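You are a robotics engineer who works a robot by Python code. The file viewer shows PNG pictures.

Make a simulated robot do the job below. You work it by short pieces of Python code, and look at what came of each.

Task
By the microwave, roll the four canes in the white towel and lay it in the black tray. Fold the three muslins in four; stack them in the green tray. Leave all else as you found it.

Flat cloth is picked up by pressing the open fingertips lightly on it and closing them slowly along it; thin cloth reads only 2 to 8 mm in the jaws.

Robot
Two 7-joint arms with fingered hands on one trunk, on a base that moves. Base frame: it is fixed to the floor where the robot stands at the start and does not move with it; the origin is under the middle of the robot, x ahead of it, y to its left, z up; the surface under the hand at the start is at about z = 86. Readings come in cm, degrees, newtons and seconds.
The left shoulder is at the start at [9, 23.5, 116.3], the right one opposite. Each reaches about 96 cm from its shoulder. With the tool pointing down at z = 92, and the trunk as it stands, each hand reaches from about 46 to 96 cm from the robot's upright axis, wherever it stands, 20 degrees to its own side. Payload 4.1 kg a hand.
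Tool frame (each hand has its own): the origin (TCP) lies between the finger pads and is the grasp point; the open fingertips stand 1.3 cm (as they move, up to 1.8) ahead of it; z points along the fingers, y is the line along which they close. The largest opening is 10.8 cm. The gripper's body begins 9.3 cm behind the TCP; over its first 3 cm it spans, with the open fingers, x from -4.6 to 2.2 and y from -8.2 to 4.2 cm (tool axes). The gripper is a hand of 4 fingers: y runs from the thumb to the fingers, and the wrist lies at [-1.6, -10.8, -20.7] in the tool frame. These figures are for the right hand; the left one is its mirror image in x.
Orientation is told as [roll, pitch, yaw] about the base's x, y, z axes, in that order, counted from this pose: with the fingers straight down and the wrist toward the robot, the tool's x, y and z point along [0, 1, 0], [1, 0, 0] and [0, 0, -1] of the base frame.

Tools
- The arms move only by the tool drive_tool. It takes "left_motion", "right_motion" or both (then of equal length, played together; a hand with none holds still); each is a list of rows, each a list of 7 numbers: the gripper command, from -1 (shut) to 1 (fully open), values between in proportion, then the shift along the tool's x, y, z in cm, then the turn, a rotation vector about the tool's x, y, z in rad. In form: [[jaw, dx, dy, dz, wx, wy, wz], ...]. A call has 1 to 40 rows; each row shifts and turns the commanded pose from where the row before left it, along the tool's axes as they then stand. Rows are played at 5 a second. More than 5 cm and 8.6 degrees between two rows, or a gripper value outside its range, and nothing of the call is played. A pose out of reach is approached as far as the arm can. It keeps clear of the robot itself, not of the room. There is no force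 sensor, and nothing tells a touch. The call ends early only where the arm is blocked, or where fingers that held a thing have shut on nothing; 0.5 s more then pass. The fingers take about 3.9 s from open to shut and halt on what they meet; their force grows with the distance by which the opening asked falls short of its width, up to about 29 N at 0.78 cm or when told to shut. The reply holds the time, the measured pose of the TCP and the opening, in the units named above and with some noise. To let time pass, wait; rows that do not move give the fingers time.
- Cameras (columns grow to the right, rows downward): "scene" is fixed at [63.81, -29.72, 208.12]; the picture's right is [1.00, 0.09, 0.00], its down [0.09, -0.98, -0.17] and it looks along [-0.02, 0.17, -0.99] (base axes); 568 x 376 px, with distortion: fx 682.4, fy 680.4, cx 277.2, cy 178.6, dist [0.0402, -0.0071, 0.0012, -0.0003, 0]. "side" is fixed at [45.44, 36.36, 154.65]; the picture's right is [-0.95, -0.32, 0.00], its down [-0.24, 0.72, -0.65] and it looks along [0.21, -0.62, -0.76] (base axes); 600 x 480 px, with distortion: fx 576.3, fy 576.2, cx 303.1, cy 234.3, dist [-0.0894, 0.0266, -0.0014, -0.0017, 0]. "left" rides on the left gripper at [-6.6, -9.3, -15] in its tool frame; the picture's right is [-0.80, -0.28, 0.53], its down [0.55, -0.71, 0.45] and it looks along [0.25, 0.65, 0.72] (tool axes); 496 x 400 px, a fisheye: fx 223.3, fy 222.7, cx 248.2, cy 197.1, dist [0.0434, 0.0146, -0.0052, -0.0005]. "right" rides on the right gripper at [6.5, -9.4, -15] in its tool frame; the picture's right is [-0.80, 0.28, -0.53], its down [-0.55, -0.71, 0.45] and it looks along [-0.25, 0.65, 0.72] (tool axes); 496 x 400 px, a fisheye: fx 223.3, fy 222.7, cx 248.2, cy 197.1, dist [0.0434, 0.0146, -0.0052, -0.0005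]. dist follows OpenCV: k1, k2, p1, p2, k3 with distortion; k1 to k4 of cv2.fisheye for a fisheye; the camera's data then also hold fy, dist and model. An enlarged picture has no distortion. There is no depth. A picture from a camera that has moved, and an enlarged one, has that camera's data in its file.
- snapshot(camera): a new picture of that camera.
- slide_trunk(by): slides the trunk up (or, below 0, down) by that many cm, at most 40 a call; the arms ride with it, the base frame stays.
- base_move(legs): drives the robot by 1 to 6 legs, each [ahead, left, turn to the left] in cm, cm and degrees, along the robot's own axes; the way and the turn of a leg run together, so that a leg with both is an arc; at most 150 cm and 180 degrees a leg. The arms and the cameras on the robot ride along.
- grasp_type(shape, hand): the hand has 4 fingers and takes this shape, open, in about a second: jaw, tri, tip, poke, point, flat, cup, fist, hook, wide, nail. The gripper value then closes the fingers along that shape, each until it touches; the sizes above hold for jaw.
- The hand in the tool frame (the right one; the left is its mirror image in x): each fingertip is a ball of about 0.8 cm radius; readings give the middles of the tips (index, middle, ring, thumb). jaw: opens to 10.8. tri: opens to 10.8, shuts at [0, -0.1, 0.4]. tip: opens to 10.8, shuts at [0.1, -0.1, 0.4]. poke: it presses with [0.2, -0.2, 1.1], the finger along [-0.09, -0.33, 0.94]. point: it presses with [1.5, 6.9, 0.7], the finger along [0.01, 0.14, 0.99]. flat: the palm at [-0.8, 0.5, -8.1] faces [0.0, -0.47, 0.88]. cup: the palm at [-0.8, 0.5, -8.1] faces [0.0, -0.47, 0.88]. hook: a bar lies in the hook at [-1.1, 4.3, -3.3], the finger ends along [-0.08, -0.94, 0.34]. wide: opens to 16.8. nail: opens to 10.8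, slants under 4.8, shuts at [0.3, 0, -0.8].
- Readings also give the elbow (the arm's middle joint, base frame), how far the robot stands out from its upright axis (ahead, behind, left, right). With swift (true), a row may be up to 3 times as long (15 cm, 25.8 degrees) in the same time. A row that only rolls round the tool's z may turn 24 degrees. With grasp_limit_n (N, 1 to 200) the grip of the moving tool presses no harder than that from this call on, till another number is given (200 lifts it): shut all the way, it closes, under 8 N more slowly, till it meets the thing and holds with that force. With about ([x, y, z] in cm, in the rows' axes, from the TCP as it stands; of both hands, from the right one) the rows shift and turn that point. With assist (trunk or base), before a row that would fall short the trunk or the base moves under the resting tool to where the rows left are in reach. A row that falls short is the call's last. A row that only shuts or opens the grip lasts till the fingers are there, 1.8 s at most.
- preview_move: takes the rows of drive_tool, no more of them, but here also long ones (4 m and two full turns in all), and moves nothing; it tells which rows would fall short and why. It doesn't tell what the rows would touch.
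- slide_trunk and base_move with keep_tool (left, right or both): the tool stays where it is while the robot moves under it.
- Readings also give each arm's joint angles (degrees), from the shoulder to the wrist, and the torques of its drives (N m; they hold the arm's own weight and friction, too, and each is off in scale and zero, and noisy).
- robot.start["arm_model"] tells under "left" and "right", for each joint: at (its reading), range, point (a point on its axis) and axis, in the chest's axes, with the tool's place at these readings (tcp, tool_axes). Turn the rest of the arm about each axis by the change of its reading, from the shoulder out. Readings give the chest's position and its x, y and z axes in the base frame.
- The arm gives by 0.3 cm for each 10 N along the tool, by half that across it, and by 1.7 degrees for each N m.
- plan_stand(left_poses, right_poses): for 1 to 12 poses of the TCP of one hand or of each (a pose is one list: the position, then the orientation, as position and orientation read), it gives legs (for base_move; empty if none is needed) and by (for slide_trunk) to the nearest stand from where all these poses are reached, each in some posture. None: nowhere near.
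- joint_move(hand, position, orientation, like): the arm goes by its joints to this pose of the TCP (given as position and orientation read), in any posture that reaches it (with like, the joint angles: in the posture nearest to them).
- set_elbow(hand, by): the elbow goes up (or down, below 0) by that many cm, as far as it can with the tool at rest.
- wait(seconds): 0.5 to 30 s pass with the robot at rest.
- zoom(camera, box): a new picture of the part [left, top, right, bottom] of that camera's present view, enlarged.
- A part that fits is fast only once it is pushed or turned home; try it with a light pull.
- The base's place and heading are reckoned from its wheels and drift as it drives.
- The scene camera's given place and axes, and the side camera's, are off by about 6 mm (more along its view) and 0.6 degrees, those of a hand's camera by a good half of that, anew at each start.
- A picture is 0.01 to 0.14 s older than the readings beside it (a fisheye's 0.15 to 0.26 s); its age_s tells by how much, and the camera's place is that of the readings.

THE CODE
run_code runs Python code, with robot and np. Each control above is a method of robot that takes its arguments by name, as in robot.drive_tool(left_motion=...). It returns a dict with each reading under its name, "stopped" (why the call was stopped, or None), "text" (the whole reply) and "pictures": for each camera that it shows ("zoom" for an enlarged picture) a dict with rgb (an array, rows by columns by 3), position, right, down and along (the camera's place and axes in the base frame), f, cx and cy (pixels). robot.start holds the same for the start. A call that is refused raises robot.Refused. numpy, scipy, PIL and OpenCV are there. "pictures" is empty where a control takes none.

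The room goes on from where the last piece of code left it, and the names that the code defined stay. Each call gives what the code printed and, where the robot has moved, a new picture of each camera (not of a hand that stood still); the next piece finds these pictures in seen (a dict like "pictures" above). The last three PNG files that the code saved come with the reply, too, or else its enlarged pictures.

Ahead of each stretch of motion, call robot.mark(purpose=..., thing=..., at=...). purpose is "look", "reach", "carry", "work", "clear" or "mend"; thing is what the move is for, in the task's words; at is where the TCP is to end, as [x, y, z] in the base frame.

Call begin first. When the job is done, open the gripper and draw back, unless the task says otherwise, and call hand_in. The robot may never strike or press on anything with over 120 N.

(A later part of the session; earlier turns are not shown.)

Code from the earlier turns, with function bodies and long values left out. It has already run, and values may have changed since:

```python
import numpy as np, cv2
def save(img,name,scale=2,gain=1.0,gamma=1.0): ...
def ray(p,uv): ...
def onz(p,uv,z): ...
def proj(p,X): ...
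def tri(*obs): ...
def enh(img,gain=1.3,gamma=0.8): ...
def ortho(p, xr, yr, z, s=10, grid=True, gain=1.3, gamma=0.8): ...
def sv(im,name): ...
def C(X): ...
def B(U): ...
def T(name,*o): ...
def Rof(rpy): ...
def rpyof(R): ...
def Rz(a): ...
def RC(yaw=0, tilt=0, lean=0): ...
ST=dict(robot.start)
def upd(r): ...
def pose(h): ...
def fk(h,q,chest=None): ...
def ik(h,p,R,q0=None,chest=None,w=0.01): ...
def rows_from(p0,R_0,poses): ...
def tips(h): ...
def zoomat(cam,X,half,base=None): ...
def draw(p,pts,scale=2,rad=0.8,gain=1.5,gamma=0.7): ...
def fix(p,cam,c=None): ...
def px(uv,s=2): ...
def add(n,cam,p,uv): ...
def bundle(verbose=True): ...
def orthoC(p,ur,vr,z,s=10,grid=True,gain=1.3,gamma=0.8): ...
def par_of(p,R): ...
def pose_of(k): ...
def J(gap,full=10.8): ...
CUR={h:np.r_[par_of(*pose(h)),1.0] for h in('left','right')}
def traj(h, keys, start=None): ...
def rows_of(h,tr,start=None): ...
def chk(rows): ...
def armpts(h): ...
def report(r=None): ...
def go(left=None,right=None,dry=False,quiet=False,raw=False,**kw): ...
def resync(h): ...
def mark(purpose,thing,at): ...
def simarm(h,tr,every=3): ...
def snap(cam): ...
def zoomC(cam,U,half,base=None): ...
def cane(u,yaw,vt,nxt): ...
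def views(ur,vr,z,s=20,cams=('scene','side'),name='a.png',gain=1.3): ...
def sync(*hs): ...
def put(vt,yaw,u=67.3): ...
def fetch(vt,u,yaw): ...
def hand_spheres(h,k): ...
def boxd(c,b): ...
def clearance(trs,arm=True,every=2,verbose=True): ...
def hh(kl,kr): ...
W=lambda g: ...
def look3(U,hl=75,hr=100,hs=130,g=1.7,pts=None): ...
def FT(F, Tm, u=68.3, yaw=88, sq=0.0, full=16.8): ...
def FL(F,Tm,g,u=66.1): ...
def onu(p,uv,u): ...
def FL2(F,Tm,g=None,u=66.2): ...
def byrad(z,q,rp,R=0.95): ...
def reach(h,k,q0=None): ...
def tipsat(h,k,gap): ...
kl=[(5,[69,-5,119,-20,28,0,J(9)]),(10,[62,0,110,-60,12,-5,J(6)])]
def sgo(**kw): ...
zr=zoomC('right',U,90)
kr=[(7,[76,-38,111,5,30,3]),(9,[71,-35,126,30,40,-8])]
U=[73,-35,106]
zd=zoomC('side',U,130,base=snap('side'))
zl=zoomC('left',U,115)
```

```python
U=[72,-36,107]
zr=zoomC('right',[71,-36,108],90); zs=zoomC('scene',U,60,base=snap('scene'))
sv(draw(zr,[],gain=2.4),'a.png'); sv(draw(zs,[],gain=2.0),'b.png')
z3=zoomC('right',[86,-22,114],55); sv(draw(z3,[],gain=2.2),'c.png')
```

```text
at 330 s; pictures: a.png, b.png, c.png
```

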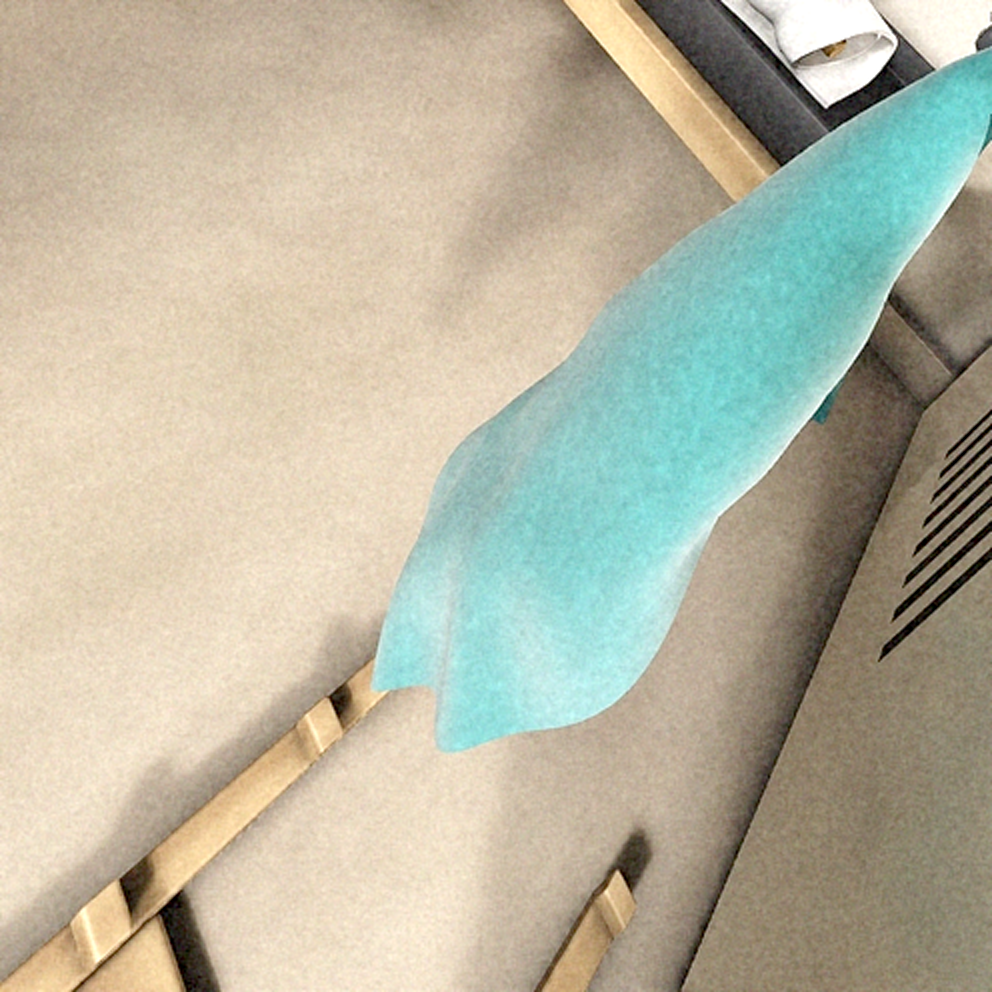

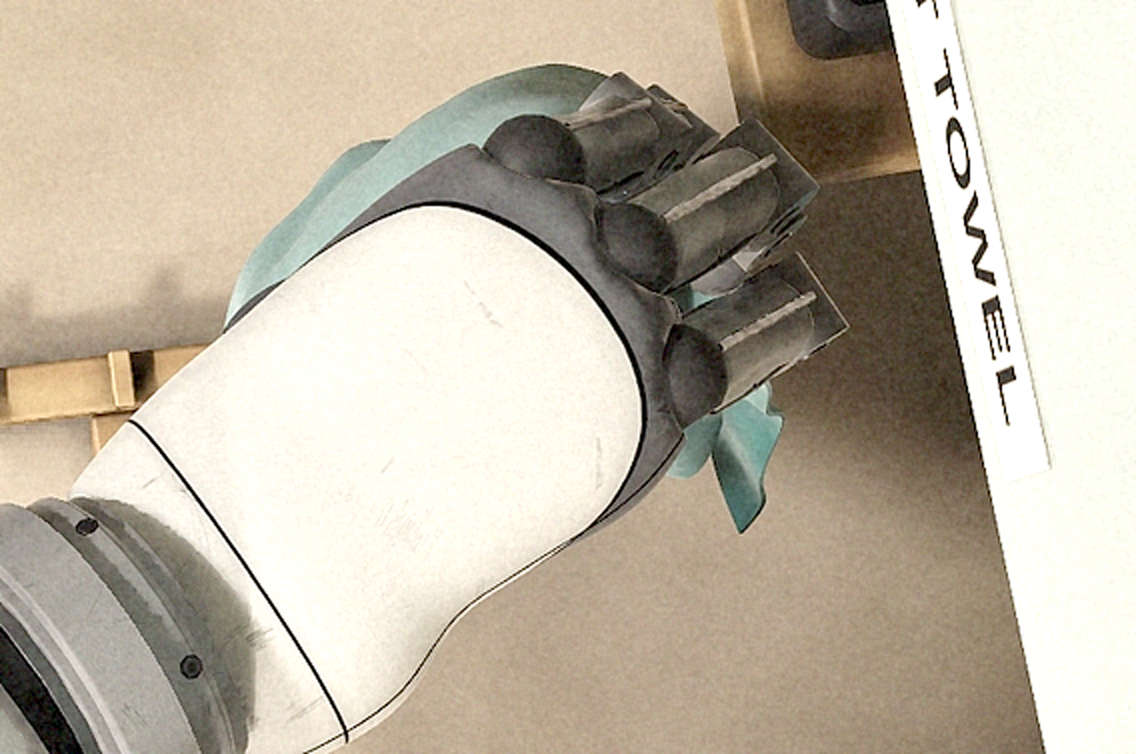

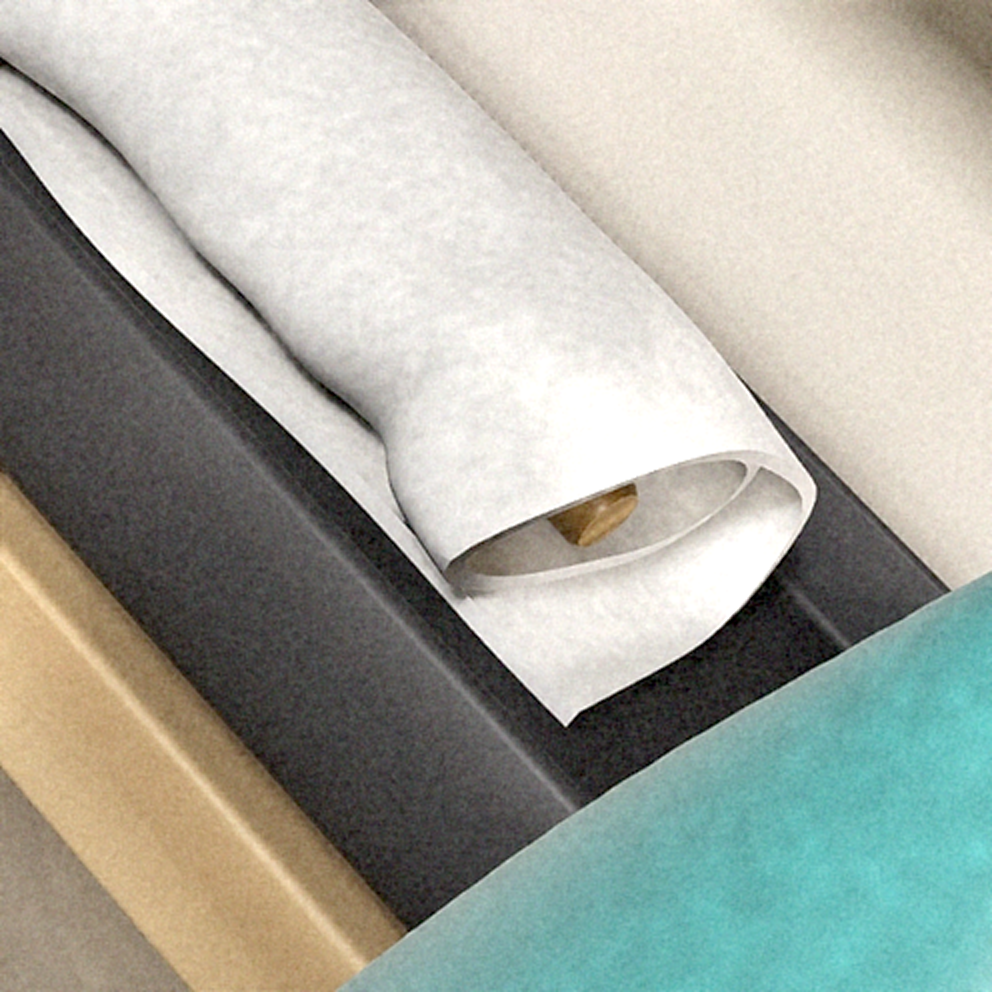

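```python
mark('carry','teal muslin',[62,-35,126])
r_=upd(robot.base_move(legs=[[-8.7,-2.1,0]])); print(r_['text'])
sync('left','right'); CUR['right'][6]=-1; CUR['left'][6]=J(6)
report()
```

```text
time: 331.4
left_position: [51.37, 12.44, 109.94]
left_orientation: [-5.0, -12.0, -46.5]
left_finger_gap: 6.05
left_shape: jaw
left_fingertips: [[-0.79, 3.87, 0.38], [1.01, 3.79, 0.34], [2.86, 3.88, 0.03], [0.49, -3.83, 0.32]]
left_joint angles: [86.6, 78.7, -71.1, 126.0, 88.5, -40.8, 28.5]
left_joint torques: [18.11, 5.32, 13.21, -2.63, -1.12, 1.01, 0.14]
left_elbow: [21.0, 52.0, 126.4]
right_position: [68.49, -19.27, 125.88]
right_orientation: [-7.8, -39.7, 43.5]
right_finger_gap: 0.0
right_shape: jaw
right_fingertips: [[1.09, 0.92, 0.52], [-0.88, 0.35, 0.28], [-2.67, 0.15, -0.05], [0.3, 0.19, -0.03]]
right_joint angles: [76.5, 65.4, -47.5, 102.2, 68.8, -37.0, 22.6]
right_joint torques: [21.73, 7.39, 11.17, -0.32, -1.01, 1.08, 0.25]
right_elbow: [27.1, -52.7, 120.6]
trunk travel left (down, up): [-65.8, 28.2]
robot x, y, heading: [-9.2, -2.21, 0.1]
stands out: [81.0, 29.0, 61.0, 58.0]
chest position: [-8.47, -2.21, 115.09]
chest axes: [[1.0, 0.0007, -0.005], [-0.0007, 1.0, -0.0001], [0.005, 0.0001, 1.0]]
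left [ 5.290e+01 -1.000e-01  1.099e+02 -6.020e+01  1.200e+01 -5.000e+00] err [0. 0. 0. 0. 0. 0.] gap 6.05 elbow [ 33.  46. 126.] q [86.6, 78.7, -71.1, 126.0, 88.5, -40.8, 28.5]
right [ 62.  -34.9 125.9  29.8  39.7  -7.8] err [0. 0. 0. 0. 0. 0.] gap 0.0 elbow [ 14. -58. 121.] q [76.5, 65.4, -47.5, 102.2, 68.8, -37.0, 22.6]
at 331 s; pictures: scene, right, left, side
```

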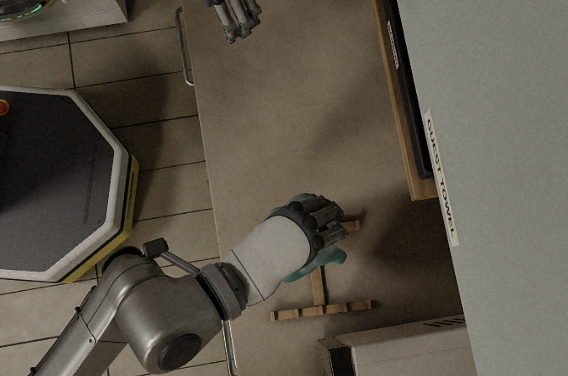

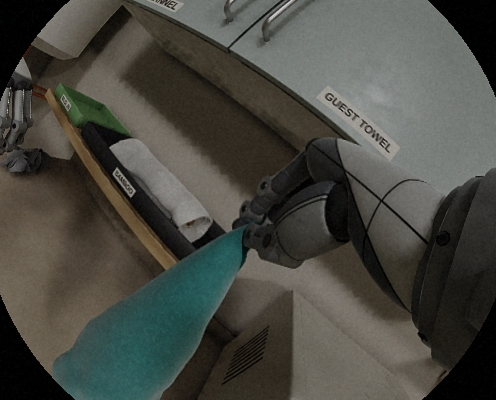

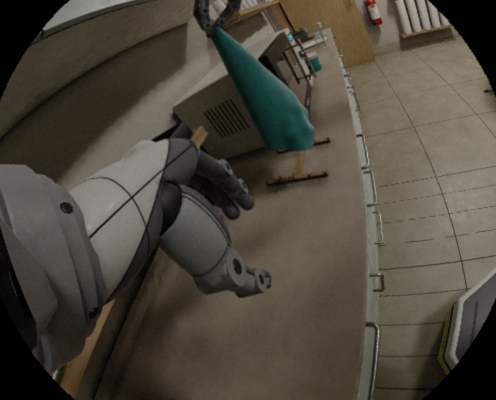

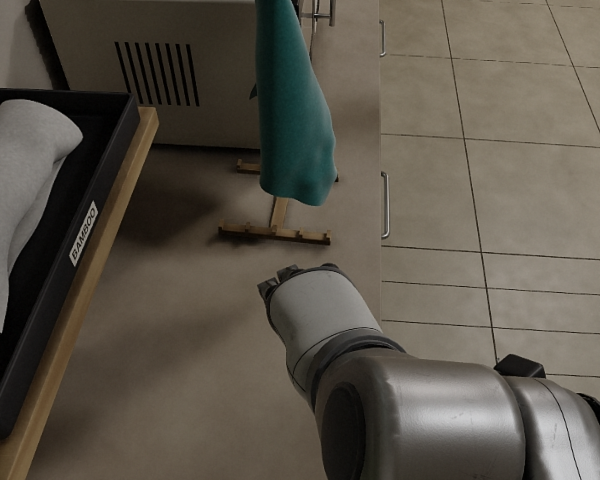

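```python
kr=[(16,[52,-18,122,105,22,-12])]
kl=[(16,[65,-1,106,-92,12,-12,J(6)])]
simarm('right',traj('right',kr),5); simarm('left',traj('left',kl),5)
clearance({'left':traj('left',kl),'right':traj('right',kr)},every=2)
mark('carry','teal muslin',[52,-18,122])
sgo(left=kl,right=kr)
U=[53,-18,106]
zd=zoomC('side',U,130,base=snap('side')); zl=zoomC('left',U,125)
sv(draw(zd,tips('right'),gain=1.7),'b.png'); sv(draw(zl,tips('right'),gain=1.7),'c.png')
```

```text
0 [ 62. -35. 126.  31.  40.  -8.] e 0.0 wrist [ 43. -45. 135.] elbow [ 14. -57. 121.] [ 77.  65. -48. 101.  71. -37.  20.]
5 [ 59. -30. 125.  54.  34.  -9.] e 0.0 wrist [ 45. -45. 136.] elbow [ 17. -55. 119.] [ 75.  58. -34.  95. 102. -51. -15.]
10 [ 54. -22. 123.  88.  26. -11.] e 0.0 wrist [ 51. -41. 137.] elbow [ 24. -50. 118.] [ 79.  46. -28.  82. 121. -78. -43.]
15 [ 52. -18. 122. 105.  22. -12.] e 0.0 wrist [ 54. -36. 137.] elbow [ 26. -46. 119.] [ 83.  39. -28.  76. 125. -90. -53.]
0 [ 53.  -0. 110. -61.  12.  -5.] e 0.0 wrist [ 49.  15. 128.] elbow [ 33.  45. 126.] [ 86.  78. -71. 125.  90. -41.  27.]
5 [ 57.  -0. 109. -70.  12.  -7.] e 0.0 wrist [ 56.  15. 126.] elbow [ 36.  43. 123.] [ 81.  72. -63. 110. 109. -47.  -0.]
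10 [ 62.  -1. 107. -85.  12. -10.] e 0.0 wrist [ 66.  14. 124.] elbow [ 40.  36. 119.] [ 78.  58. -55.  83. 124. -67. -30.]
15 [ 65.  -1. 106. -92.  12. -12.] e 0.0 wrist [ 71.  14. 123.] elbow [ 42.  31. 118.] [ 80.  50. -52.  65. 126. -79. -42.]
close: {} hands (23.9, 15, (np.int64(4), np.int64(0)))
t 335.6 wall 20.2 stopped None
left [ 64.9  -1.  106.1 -92.   12.2 -12. ] err [-0.08  0.01  0.08 -0.    0.2  -0.  ] gap 6.05 elbow [ 42.  32. 120.] q [81.5, 51.5, -56.4, 66.8, 129.5, -77.0, -43.3]
right [ 51.9 -18.  122.1 104.9  21.9 -11.9] err [-0.1   0.03  0.06 -0.1  -0.1   0.1 ] gap 0.0 elbow [ 25. -47. 121.] q [85.1, 42.2, -33.6, 77.0, 129.9, -86.7, -54.3]
at 336 s; pictures: scene, right, left, side, b.png, c.png
```

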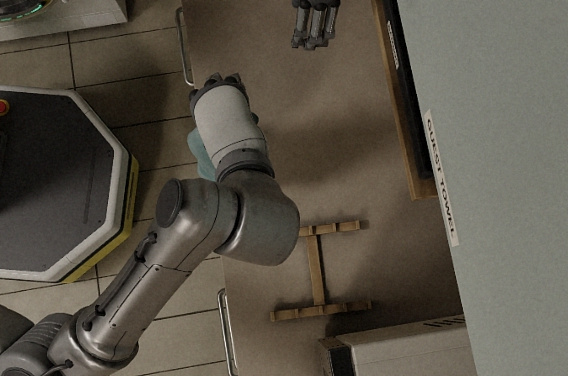

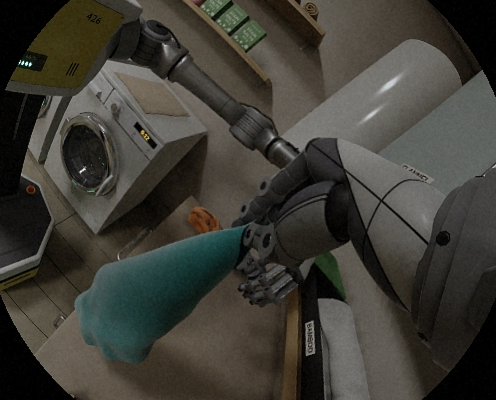

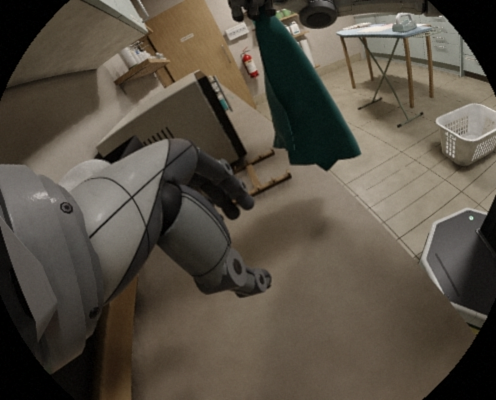

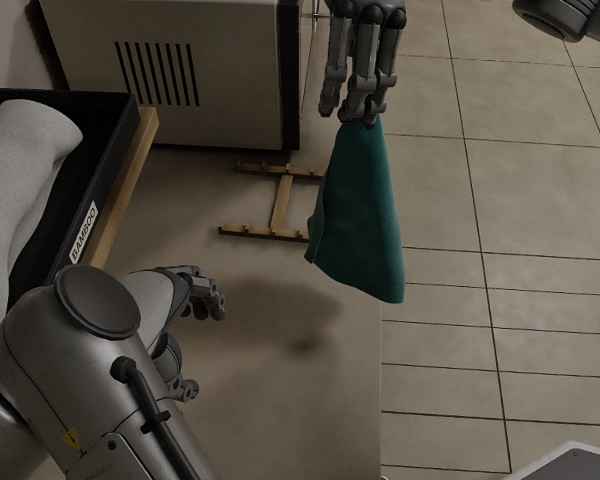

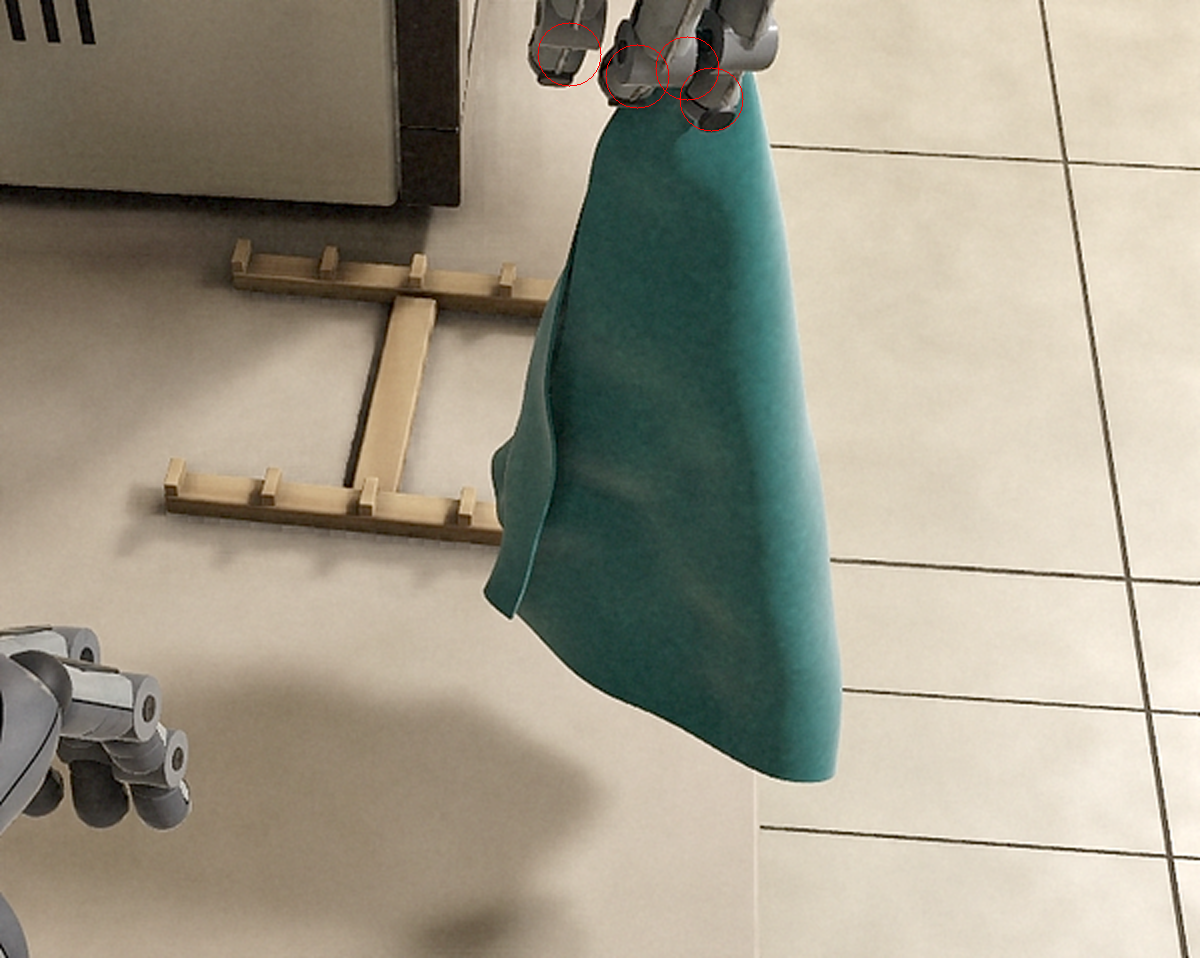

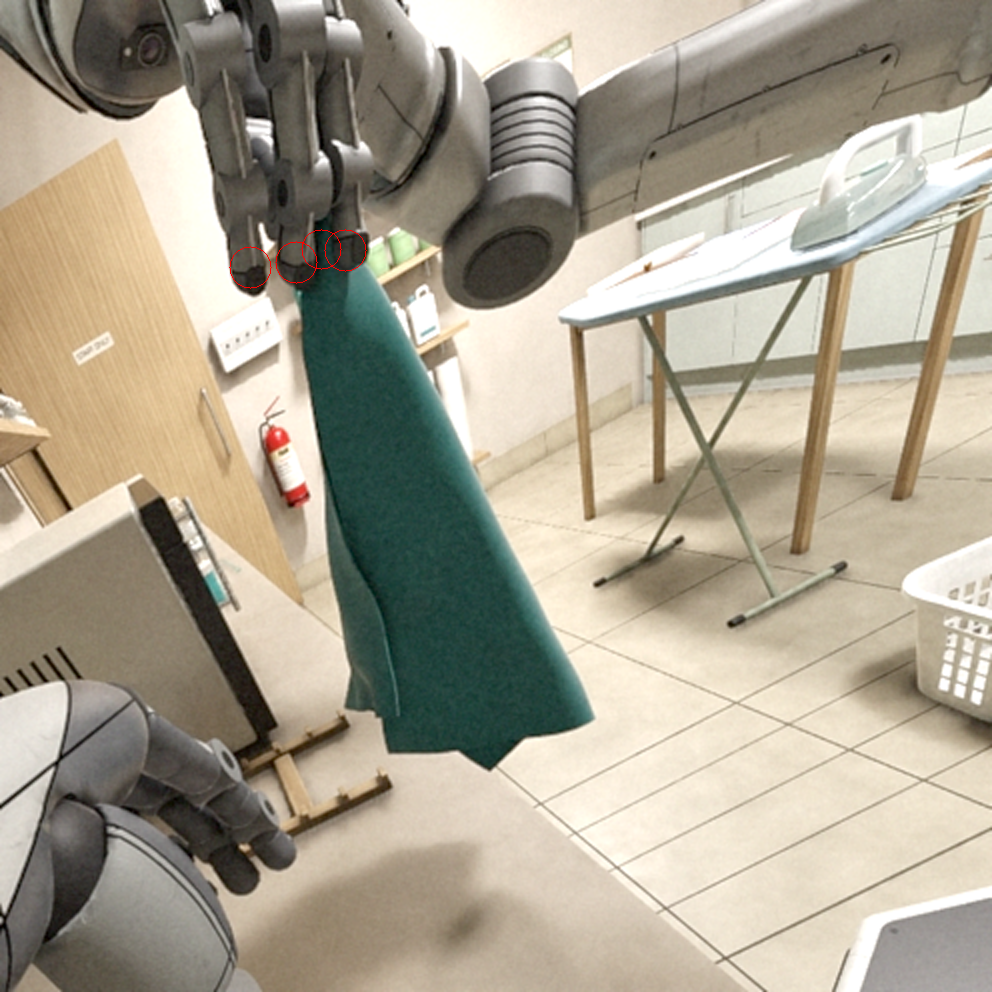

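```python
U=[52,-19,101]
zd=zoomC('side',[52,-19,103],70,base=snap('side')); zl=zoomC('left',U,50); zr=zoomC('right',U,62)
sv(draw(zd,[],gain=2.4),'a.png'); sv(draw(zl,[],gain=2.4),'b.png'); sv(draw(zr,[],gain=2.2),'c.png')
```

```text
at 337 s; pictures: a.png, b.png, c.png
```

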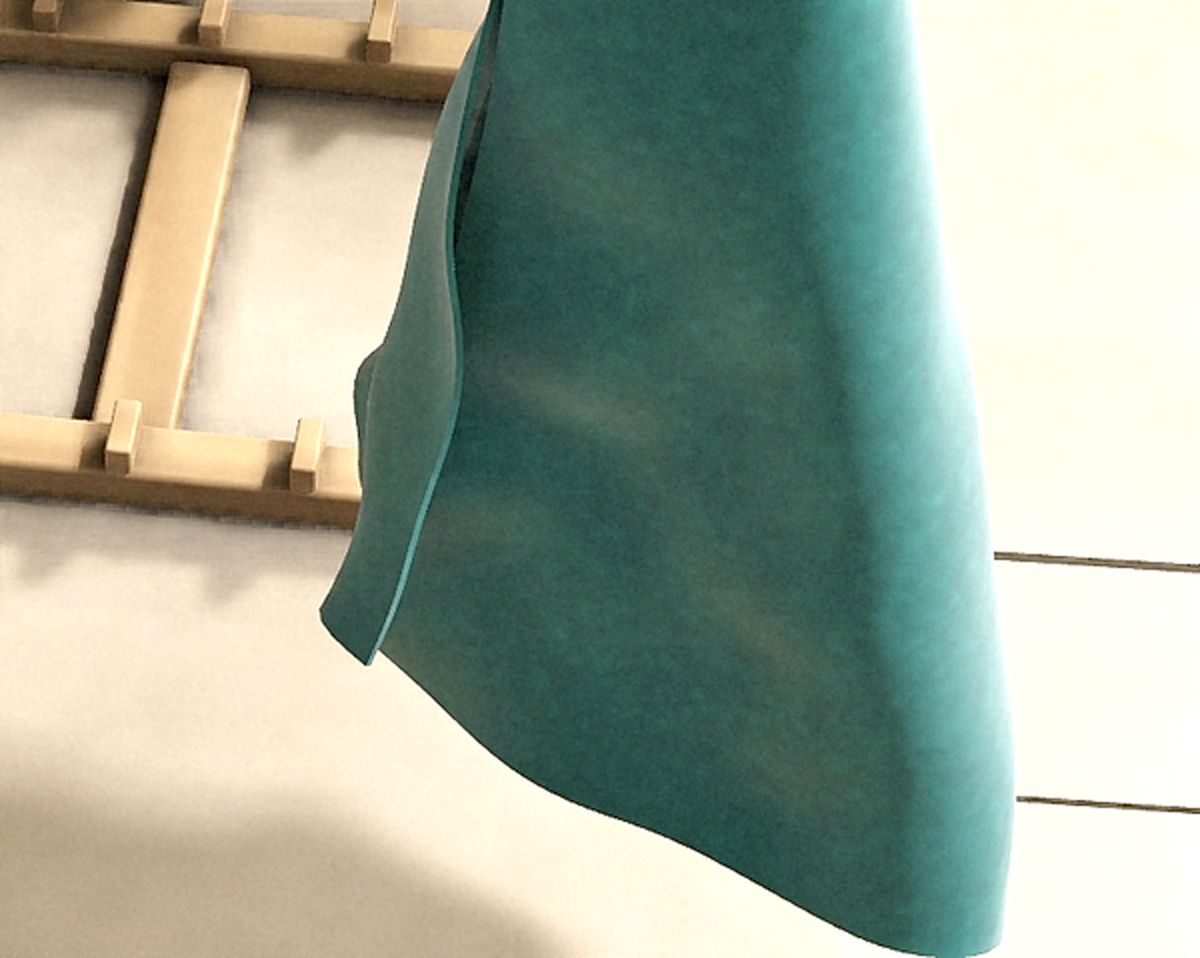

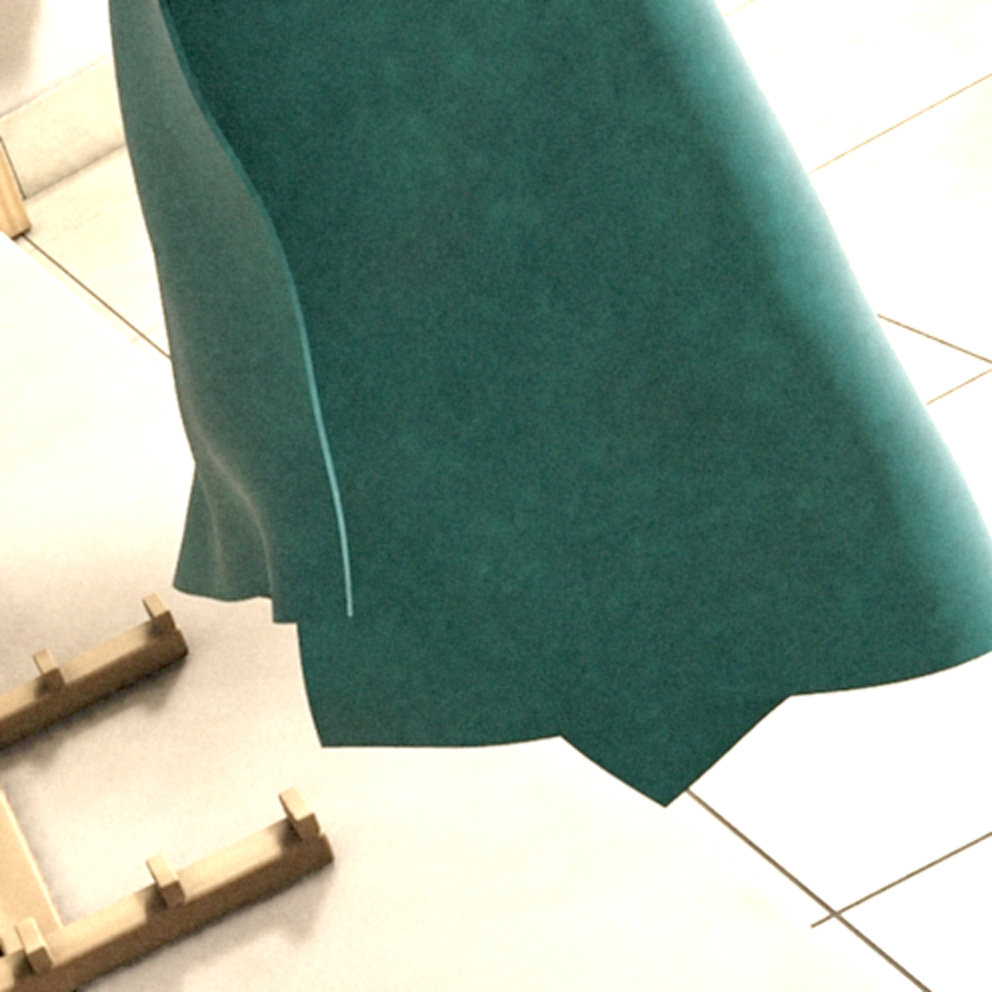

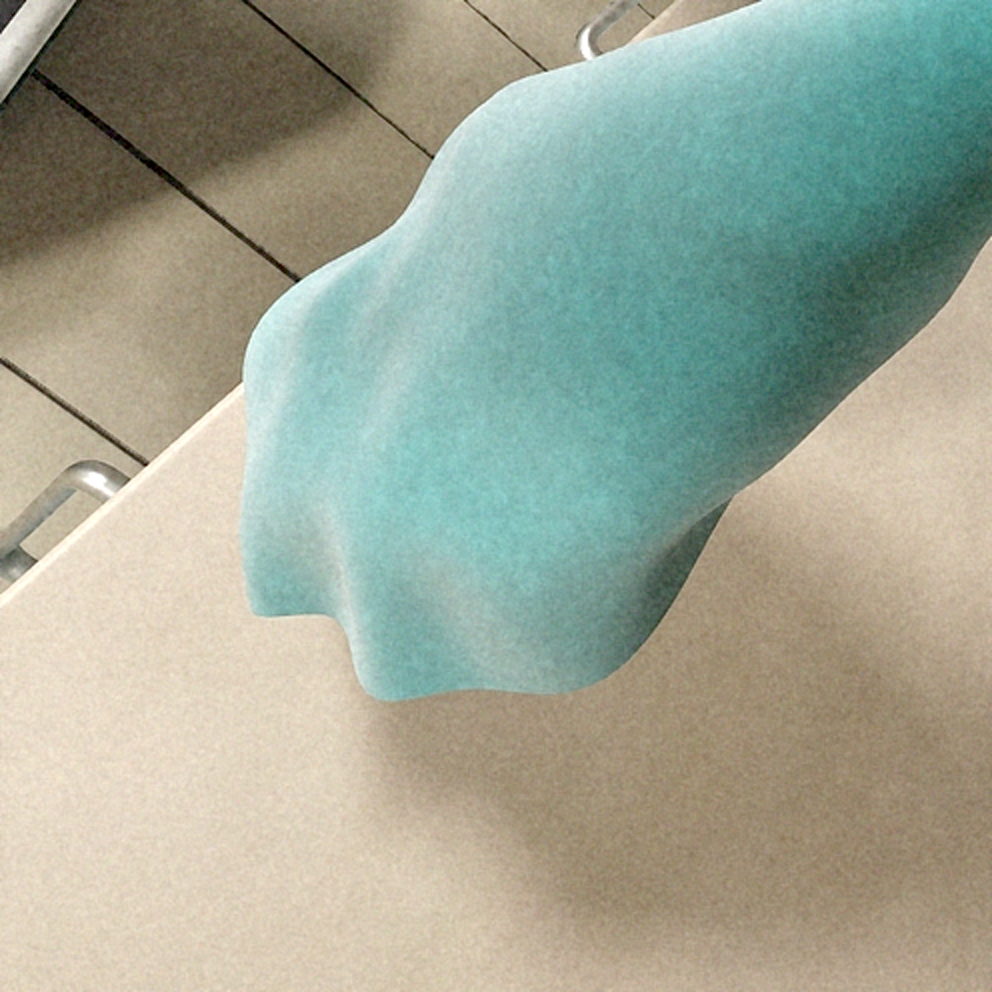

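```python
Bo=C(T('outer corner',(zd,px([368,665])),(zl,px([350,616]))))
A=np.array([52,-18,122.3]); print(np.linalg.norm(Bo-A))
for nm,uv in [('B1',(323,745)),('D',(665,805)),('right',(992,650)),('left',(175,586)),('l2',(275,620))]:
    o=C(zl['position']); dd=C(ray(zl,px(uv))[0])
    out=[]
    for v in (-12,-15,-18,-21,-24):
        X=o+dd*(v-o[1])/dd[1]; out.append((X.round(1).tolist(),round(np.linalg.norm(X-A),1),(proj(zd,B(X))[0]*2).round(0).tolist(),(proj(zr,B(X))[0]*2).round(0).tolist()))
    print(nm); [print('  ',x) for x in out]
for a,b in [((458,400),(300,310)),((420,520),(325,450))]:
    T('edge',(zd,px(a)),(zl,px(b)))
```

```text
outer corner [ 57.27  -0.16 104.09] ctr [ 55.6  -13.72 104.09] [0.09, 0.09]
19.04947505838415
B1
   ([57.0, -12.0, 103.3], np.float64(20.6), [275.0, 775.0], [941.0, 233.0])
   ([56.4, -15.0, 101.2], np.float64(21.7), [330.0, 707.0], [841.0, 325.0])
   ([55.8, -18.0, 99.1], np.float64(23.5), [379.0, 645.0], [727.0, 431.0])
   ([55.1, -21.0, 97.1], np.float64(25.6), [424.0, 589.0], [593.0, 554.0])
   ([54.5, -24.0, 95.0], np.float64(28.1), [465.0, 538.0], [436.0, 700.0])
D
   ([52.0, -12.0, 99.2], np.float64(23.9), [572.0, 940.0], [759.0, 182.0])
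   ([50.8, -15.0, 96.6], np.float64(25.9), [643.0, 885.0], [627.0, 262.0])
   ([49.5, -18.0, 94.0], np.float64(28.4), [707.0, 835.0], [475.0, 353.0])
   ([48.3, -21.0, 91.4], np.float64(31.3), [765.0, 791.0], [301.0, 458.0])
   ([47.0, -24.0, 88.8], np.float64(34.4), [817.0, 750.0], [98.0, 579.0])
right
   ([46.4, -12.0, 99.0], np.float64(24.7), [903.0, 971.0], [632.0, 71.0])
   ([44.5, -15.0, 96.4], np.float64(27.1), [995.0, 917.0], [469.0, 131.0])
   ([42.5, -18.0, 93.8], np.float64(30.0), [1078.0, 869.0], [281.0, 199.0])
   ([40.6, -21.0, 91.2], np.float64(33.3), [1152.0, 826.0], [62.0, 280.0])
   ([38.6, -24.0, 88.6], np.float64(36.7), [1220.0, 787.0], [-198.0, 374.0])
left
   ([58.2, -12.0, 107.0], np.float64(17.6), [196.0, 631.0], [1039.0, 213.0])
   ([57.7, -15.0, 105.4], np.float64(18.1), [248.0, 549.0], [956.0, 305.0])
   ([57.3, -18.0, 103.7], np.float64(19.3), [296.0, 475.0], [859.0, 413.0])
   ([56.8, -21.0, 102.1], np.float64(21.0), [339.0, 408.0], [744.0, 541.0])
   ([56.3, -24.0, 100.5], np.float64(23.0), [379.0, 346.0], [605.0, 695.0])
l2
   ([57.0, -12.0, 105.8], np.float64(18.2), [276.0, 682.0], [989.0, 202.0])
   ([56.4, -15.0, 104.0], np.float64(19.0), [333.0, 605.0], [896.0, 291.0])
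   ([55.7, -18.0, 102.3], np.float64(20.4), [385.0, 535.0], [787.0, 395.0])
   ([55.1, -21.0, 100.5], np.float64(22.2), [432.0, 472.0], [659.0, 517.0])
   ([54.4, -24.0, 98.7], np.float64(24.4), [475.0, 414.0], [505.0, 664.0])
edge [ 56.59  -2.81 107.95] ctr [ 54.31 -16.13 107.95] [0.2, 0.2]
edge [ 56.87  -1.7  106.14] ctr [ 54.85 -15.12 106.14] [0.15, 0.15]
at 337 s; pictures: none, as the robot has not moved
```

```python
def zavg(cam,U,half,n=4):
    b=snap(cam); z=zoomC(cam,U,half,base=b); acc=z['rgb'].astype(float)
    for i in range(n-1): acc+=zoomC(cam,U,half,base=b)['rgb']
    z=dict(z); z['rgb']=(acc/n).astype(np.uint8); return z
def stretch(z,pts=(),hi=90,scale=2):
    q=dict(z); q['rgb']=np.clip(z['rgb'].astype(float)*255/hi,0,255).astype(np.uint8); return draw(q,pts,gain=1,gamma=0.8,scale=scale)
z1=zavg('left',[55,-17,104],34,6); print(np.percentile(z1['rgb'],[5,25,50,75]))
sv(stretch(z1,hi=75),'a.png')
z2=zavg('left',[53,-17,116],45,4); sv(stretch(z2,hi=85),'b.png')
z3=zavg('right',[52,-18,119],50,4); sv(stretch(z3,hi=120),'c.png')
```

```text
[ 7. 17. 22. 92.]
at 337 s; pictures: a.png, b.png, c.png
```

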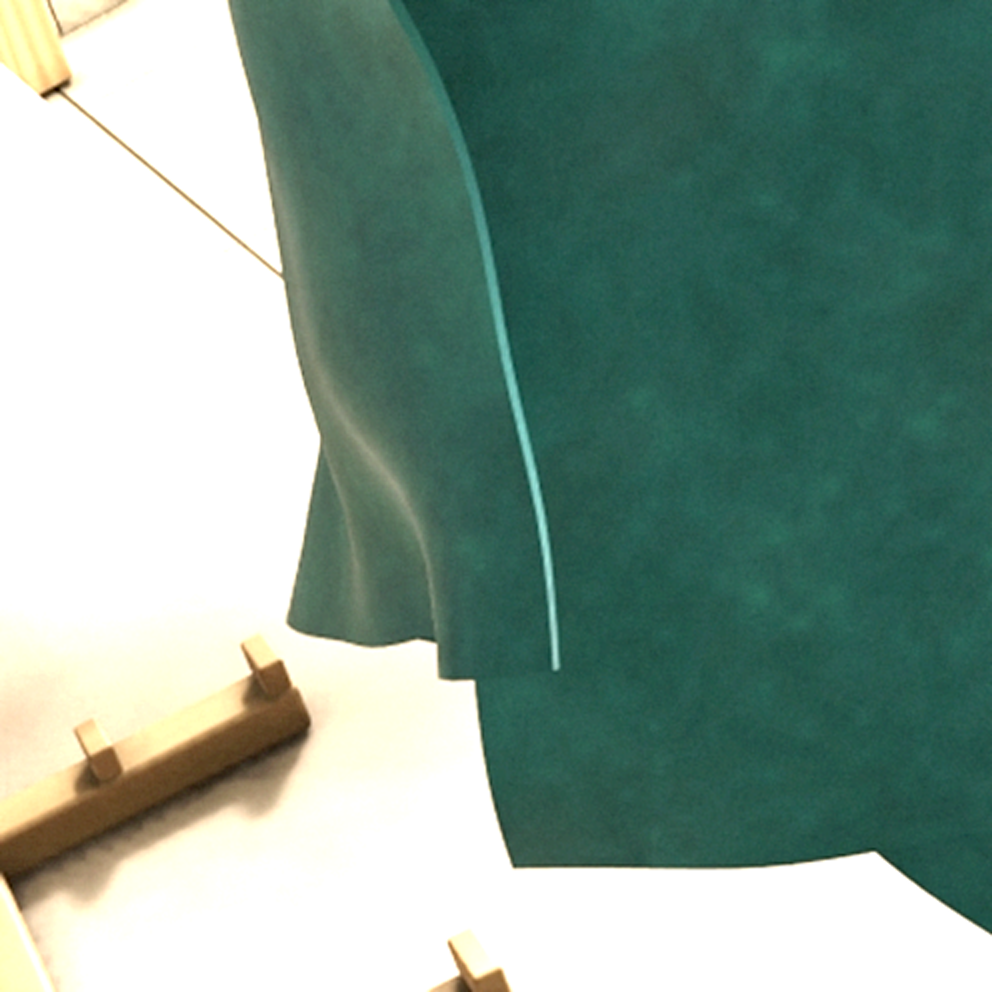

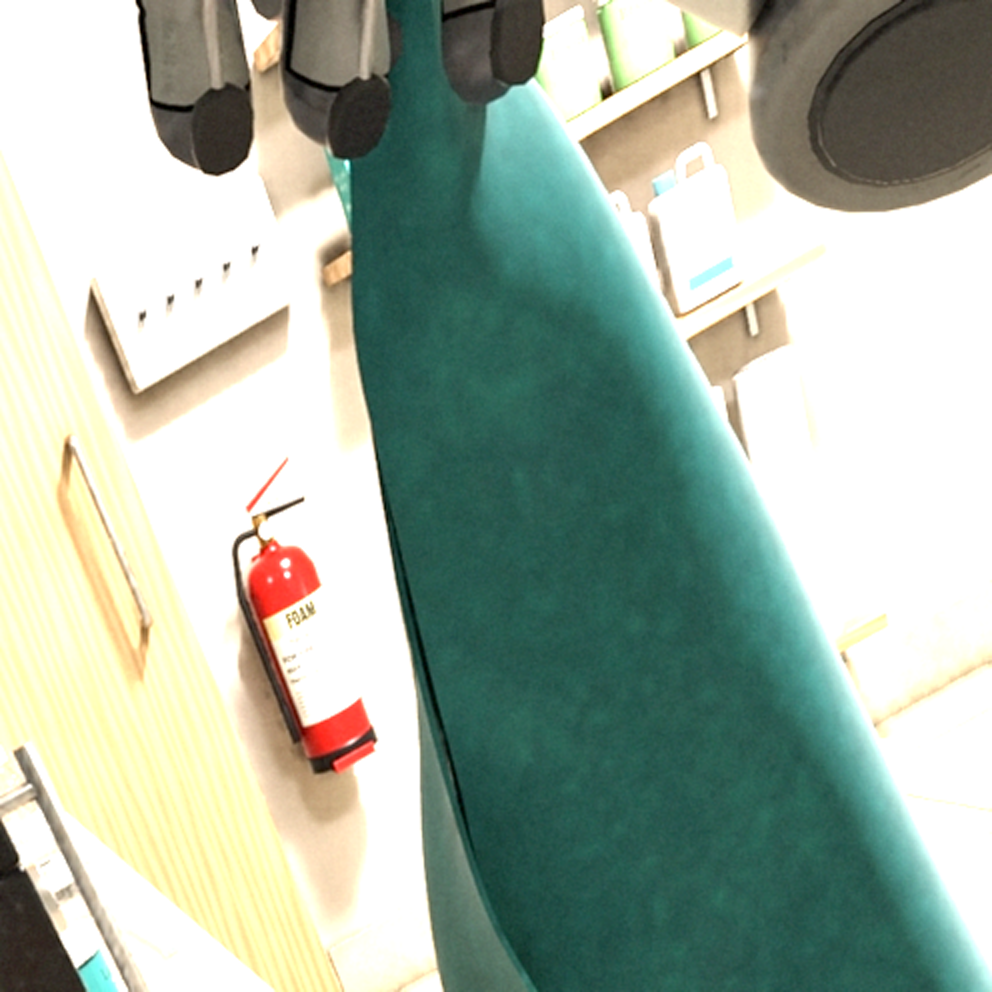

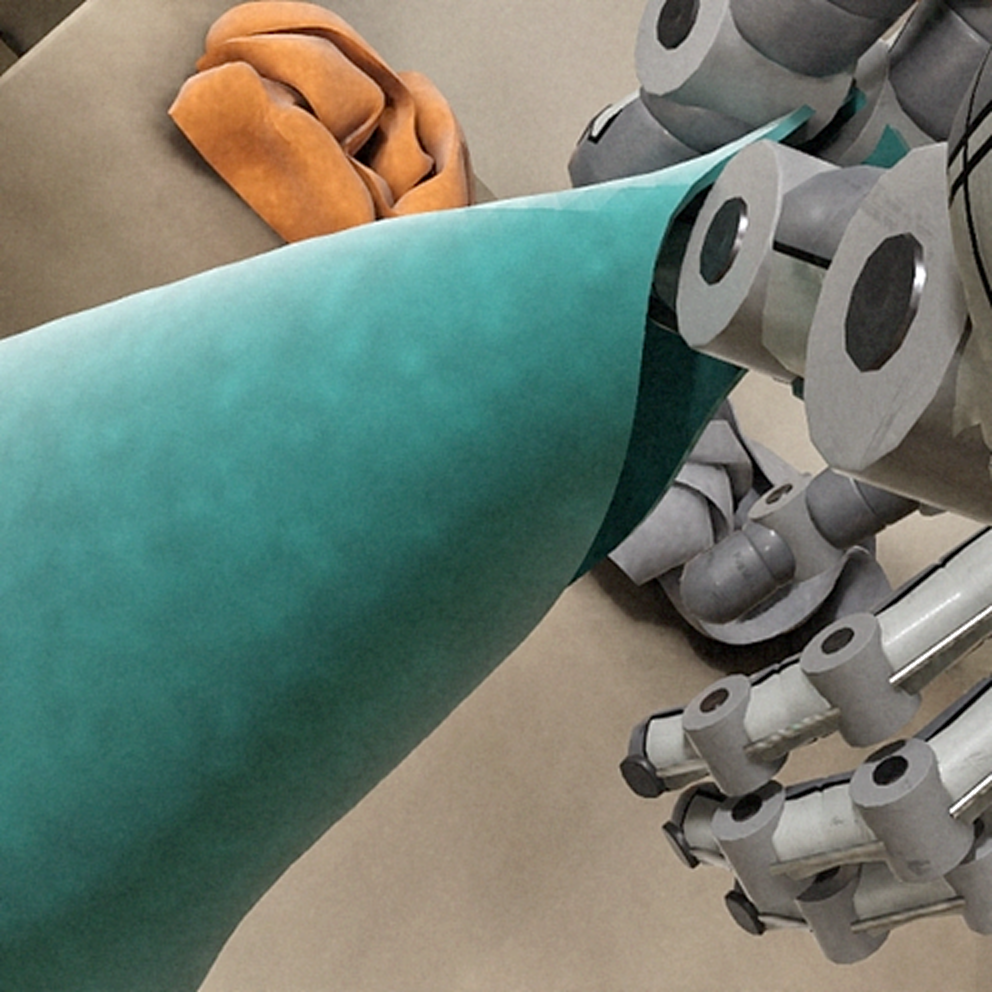

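```python
def curve3(p1,pts1,p2,poly2,rng=(10,120)):
    poly=np.array([px(a) for a in poly2],float).reshape(-1,2); out=[]
    dense=np.vstack([np.linspace(poly[i],poly[i+1],40) for i in range(len(poly)-1)])
    for a in pts1:
        o=np.array(p1['position']); dd=ray(p1,px(a))[0]; dd=dd/np.linalg.norm(dd)
        ts=np.arange(rng[0],rng[1],0.05); X=o+ts[:,None]*dd; uv=proj(p2,X)
        D=np.linalg.norm(uv[:,None]-dense[None],axis=2).min(1); D[~np.isfinite(D)]=1e9; i=D.argmin()
        out.append(C(X[i])); print(a,C(X[i]).round(1),'px err',round(D[i],1))
    return np.array(out)
curve3(zl,[(323,745),(380,746),(450,746),(520,742),(560,736),(790,696),(900,683),(985,652)],zd,[(340,615),(385,652),(440,700),(500,757),(560,795),(700,850),(850,935),(940,957),(1000,945)])
q=None
for k in [[54.6,-17.5,100.2,-90,0,-45],[54.6,-17.5,100.2,-75,0,-55],[54.6,-17.5,100.2,-60,0,-55],[54.6,-17.5,100.2,-60,0,-70],[54.6,-17.5,100.2,-45,0,-70],[54.6,-17.5,100.2,-75,20,-55]]: q=reach('left',k,q)
```

```text
(323, 745) [ 55.7 -17.9  99.2] px err 0.2
(380, 746) [ 54.9 -17.2  99.1] px err 0.0
(450, 746) [ 53.9 -16.3  99. ] px err 0.3
(520, 742) [ 52.9 -15.5  98.9] px err 0.2
(560, 736) [ 52.3 -15.2  98.9] px err 0.2
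(790, 696) [ 48.6 -14.   98.2] px err 0.9
(900, 683) [ 47.  -13.4  97.9] px err 0.4
(985, 652) [ 45.7 -13.1  97.8] px err 0.4
left [54.6, -17.5, 100.2, -90, 0, -45] e 0.0 wrist [ 70.  -7. 114.] elbow [ 43.  14. 116.] [ 85.  24. -60.  44. 134. -89. -22.]
left [54.6, -17.5, 100.2, -75, 0, -55] e 0.0 wrist [ 69.  -2. 111.] elbow [ 44.  20. 114.] [ 79.  32. -61.  57. 140. -75.  -8.]
left [54.6, -17.5, 100.2, -60, 0, -55] e 0.0 wrist [ 65.   1. 111.] elbow [ 43.  27. 115.] [ 78.  43. -66.  77. 138. -52.   4.]
left [54.6, -17.5, 100.2, -60, 0, -70] e 0.0 wrist [ 67.   2. 106.] elbow [ 43.  26. 110.] [ 72.  39. -59.  68. 147. -59.   2.]
left [54.6, -17.5, 100.2, -45, 0, -70] e 0.0 wrist [ 61.   4. 106.] elbow [ 42.  32. 113.] [ 72.  48. -67.  87. 147. -34.  10.]
left [54.6, -17.5, 100.2, -75, 20, -55] e 0.0 wrist [ 68.   0. 106.] elbow [ 43.  23. 110.] [ 72.  34. -53.  61. 146. -70. -25.]
at 337 s; pictures: none, as the robot has not moved
```

```python
q=None
for k in [[49,-16,121,125,22,-12],[47,-14,121,135,22,-12],[46,-12,120,145,22,-12]]: q=reach('right',k,q)
q=None
for k in [[52,-13,98,-90,0,-55],[52,-13,98,-85,0,-65],[50,-11,98,-80,0,-70],[50,-11,98,-90,0,-70]]: q=reach('left',k,q)
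# outer flap's lower edge
curve3(z1,[(555,668),(480,678),(440,678)],zd,[(368,665),(345,640),(320,612)])
for uv in [(435,640),(370,645),(288,625)]:
    o=C(z1['position']); dd=C(ray(z1,px(uv))[0])
    print(uv,[((o+dd*(v-o[1])/dd[1]).round(1).tolist(),(proj(zd,B(o+dd*(v-o[1])/dd[1]))[0]*2).round(0).tolist(),(proj(zr,B(o+dd*(v-o[1])/dd[1]))[0]*2).round(0).tolist()) for v in (-18,-20,-22,-24)])
```

```text
right [49, -16, 121, 125, 22, -12] e 0.0 wrist [ 57. -32. 136.] elbow [ 28. -43. 121.] [  87.   35.  -32.   68.  136. -103.  -66.]
right [47, -14, 121, 135, 22, -12] e 0.0 wrist [ 58. -28. 136.] elbow [ 29. -40. 121.] [  88.   31.  -31.   66.  139. -109.  -69.]
right [46, -12, 120, 145, 22, -12] e 0.0 wrist [ 59. -24. 135.] elbow [ 30. -38. 123.] [  93.   29.  -41.   61.  146. -112.  -78.]
left [52, -13, 98, -90, 0, -55] e 0.0 wrist [ 70.  -2. 109.] elbow [ 44.  19. 113.] [ 79.  30. -61.  52. 141. -90. -19.]
left [52, -13, 98, -85, 0, -65] e 0.0 wrist [ 70.  -1. 105.] elbow [ 43.  19. 111.] [ 76.  30. -59.  49. 146. -91. -14.]
left [50, -11, 98, -80, 0, -70] e 0.0 wrist [ 68.   3. 104.] elbow [ 43.  25. 110.] [ 71.  38. -60.  63. 151. -82.  -9.]
left [50, -11, 98, -90, 0, -70] e 0.0 wrist [ 70.  -0. 104.] elbow [ 43.  20. 110.] [ 74.  30. -59.  49. 149. -96. -13.]
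(555, 668) [ 55.5 -13.7 104.1] px err 5.1
(480, 678) [ 56.1 -14.4 104. ] px err 0.2
(440, 678) [ 56.4 -14.8 104. ] px err 0.3
(435, 640) [([55.7, -18.0, 102.6], [385.0, 522.0], [795.0, 390.0]), ([55.3, -20.0, 101.5], [417.0, 479.0], [713.0, 470.0]), ([54.9, -22.0, 100.3], [447.0, 438.0], [620.0, 559.0]), ([54.4, -24.0, 99.2], [475.0, 399.0], [514.0, 660.0])]
(370, 645) [([56.5, -18.0, 102.8], [340.0, 512.0], [820.0, 406.0]), ([56.1, -20.0, 101.7], [371.0, 468.0], [741.0, 487.0]), ([55.8, -22.0, 100.6], [399.0, 426.0], [652.0, 578.0]), ([55.4, -24.0, 99.4], [426.0, 387.0], [551.0, 681.0])]
(288, 625) [([57.3, -18.0, 103.7], [296.0, 475.0], [859.0, 413.0]), ([56.9, -20.0, 102.6], [325.0, 430.0], [785.0, 495.0]), ([56.6, -22.0, 101.6], [353.0, 387.0], [700.0, 589.0]), ([56.3, -24.0, 100.5], [379.0, 346.0], [605.0, 695.0])]
at 337 s; pictures: none, as the robot has not moved
```

```python
kr=[(9,[45,-16,120,123,22,-12])]
kl=[(8,[55,-6,98.5,-88,7,-30,J(5)]),(9,[49.8,-14.0,94.0,-92,0,-60,J(4.5)])]
tl=traj('left',kl); tr_=traj('right',kr); tr_=np.vstack([tr_]+[tr_[-1:]]*(len(tl)-len(tr_)))
simarm('left',tl,4); clearance({'left':tl,'right':tr_},every=1); print(chk(rows_of('left',tl)))
print(robot.preview_move(left_motion=rows_of('left',tl),right_motion=rows_of('right',tr_))['text'])
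```

```text
0 [ 65.  -1. 106. -92.  12. -12.] e 0.0 wrist [ 71.  13. 123.] elbow [ 42.  31. 119.] [ 82.  51. -57.  66. 129. -77. -43.]
4 [ 59.  -4. 102. -89.   9. -21.] e 0.0 wrist [ 68.  10. 118.] elbow [ 42.  32. 118.] [ 78.  52. -60.  77. 131. -72. -33.]
8 [ 54.  -7.  98. -88.   6. -33.] e 0.0 wrist [ 66.   6. 113.] elbow [ 42.  30. 115.] [ 76.  48. -63.  78. 135. -72. -26.]
12 [ 51. -11.  95. -90.   2. -50.] e 0.0 wrist [ 68.  -0. 107.] elbow [ 43.  23. 112.] [ 76.  35. -63.  62. 140. -84. -23.]
16 [ 50. -14.  94. -92.   0. -60.] e 0.0 wrist [ 69.  -4. 103.] elbow [ 43.  17. 110.] [ 76.  26. -62.  49. 142. -92. -20.]
close: {('left', 'shelf'): (2.7, 13, 9), ('left', 'btray'): (3.9, 12, 9)} hands (23.6, 3, (np.int64(4), np.int64(0)))
(np.float64(2.26), np.float64(4.67))
every row is in reach
left fingertips at the last pose, as now bent (base frame): [[51.7, -5.7, 94.6], [52.6, -5.5, 93.0], [53.8, -5.3, 91.6], [50.8, 1.9, 93.6]]
right fingertips at the last pose, as now bent (base frame): [[46.0, -4.9, 119.6], [47.7, -3.9, 120.0], [49.3, -3.1, 120.6], [47.0, -4.9, 120.0]]
at 337 s; pictures: scene, side
```

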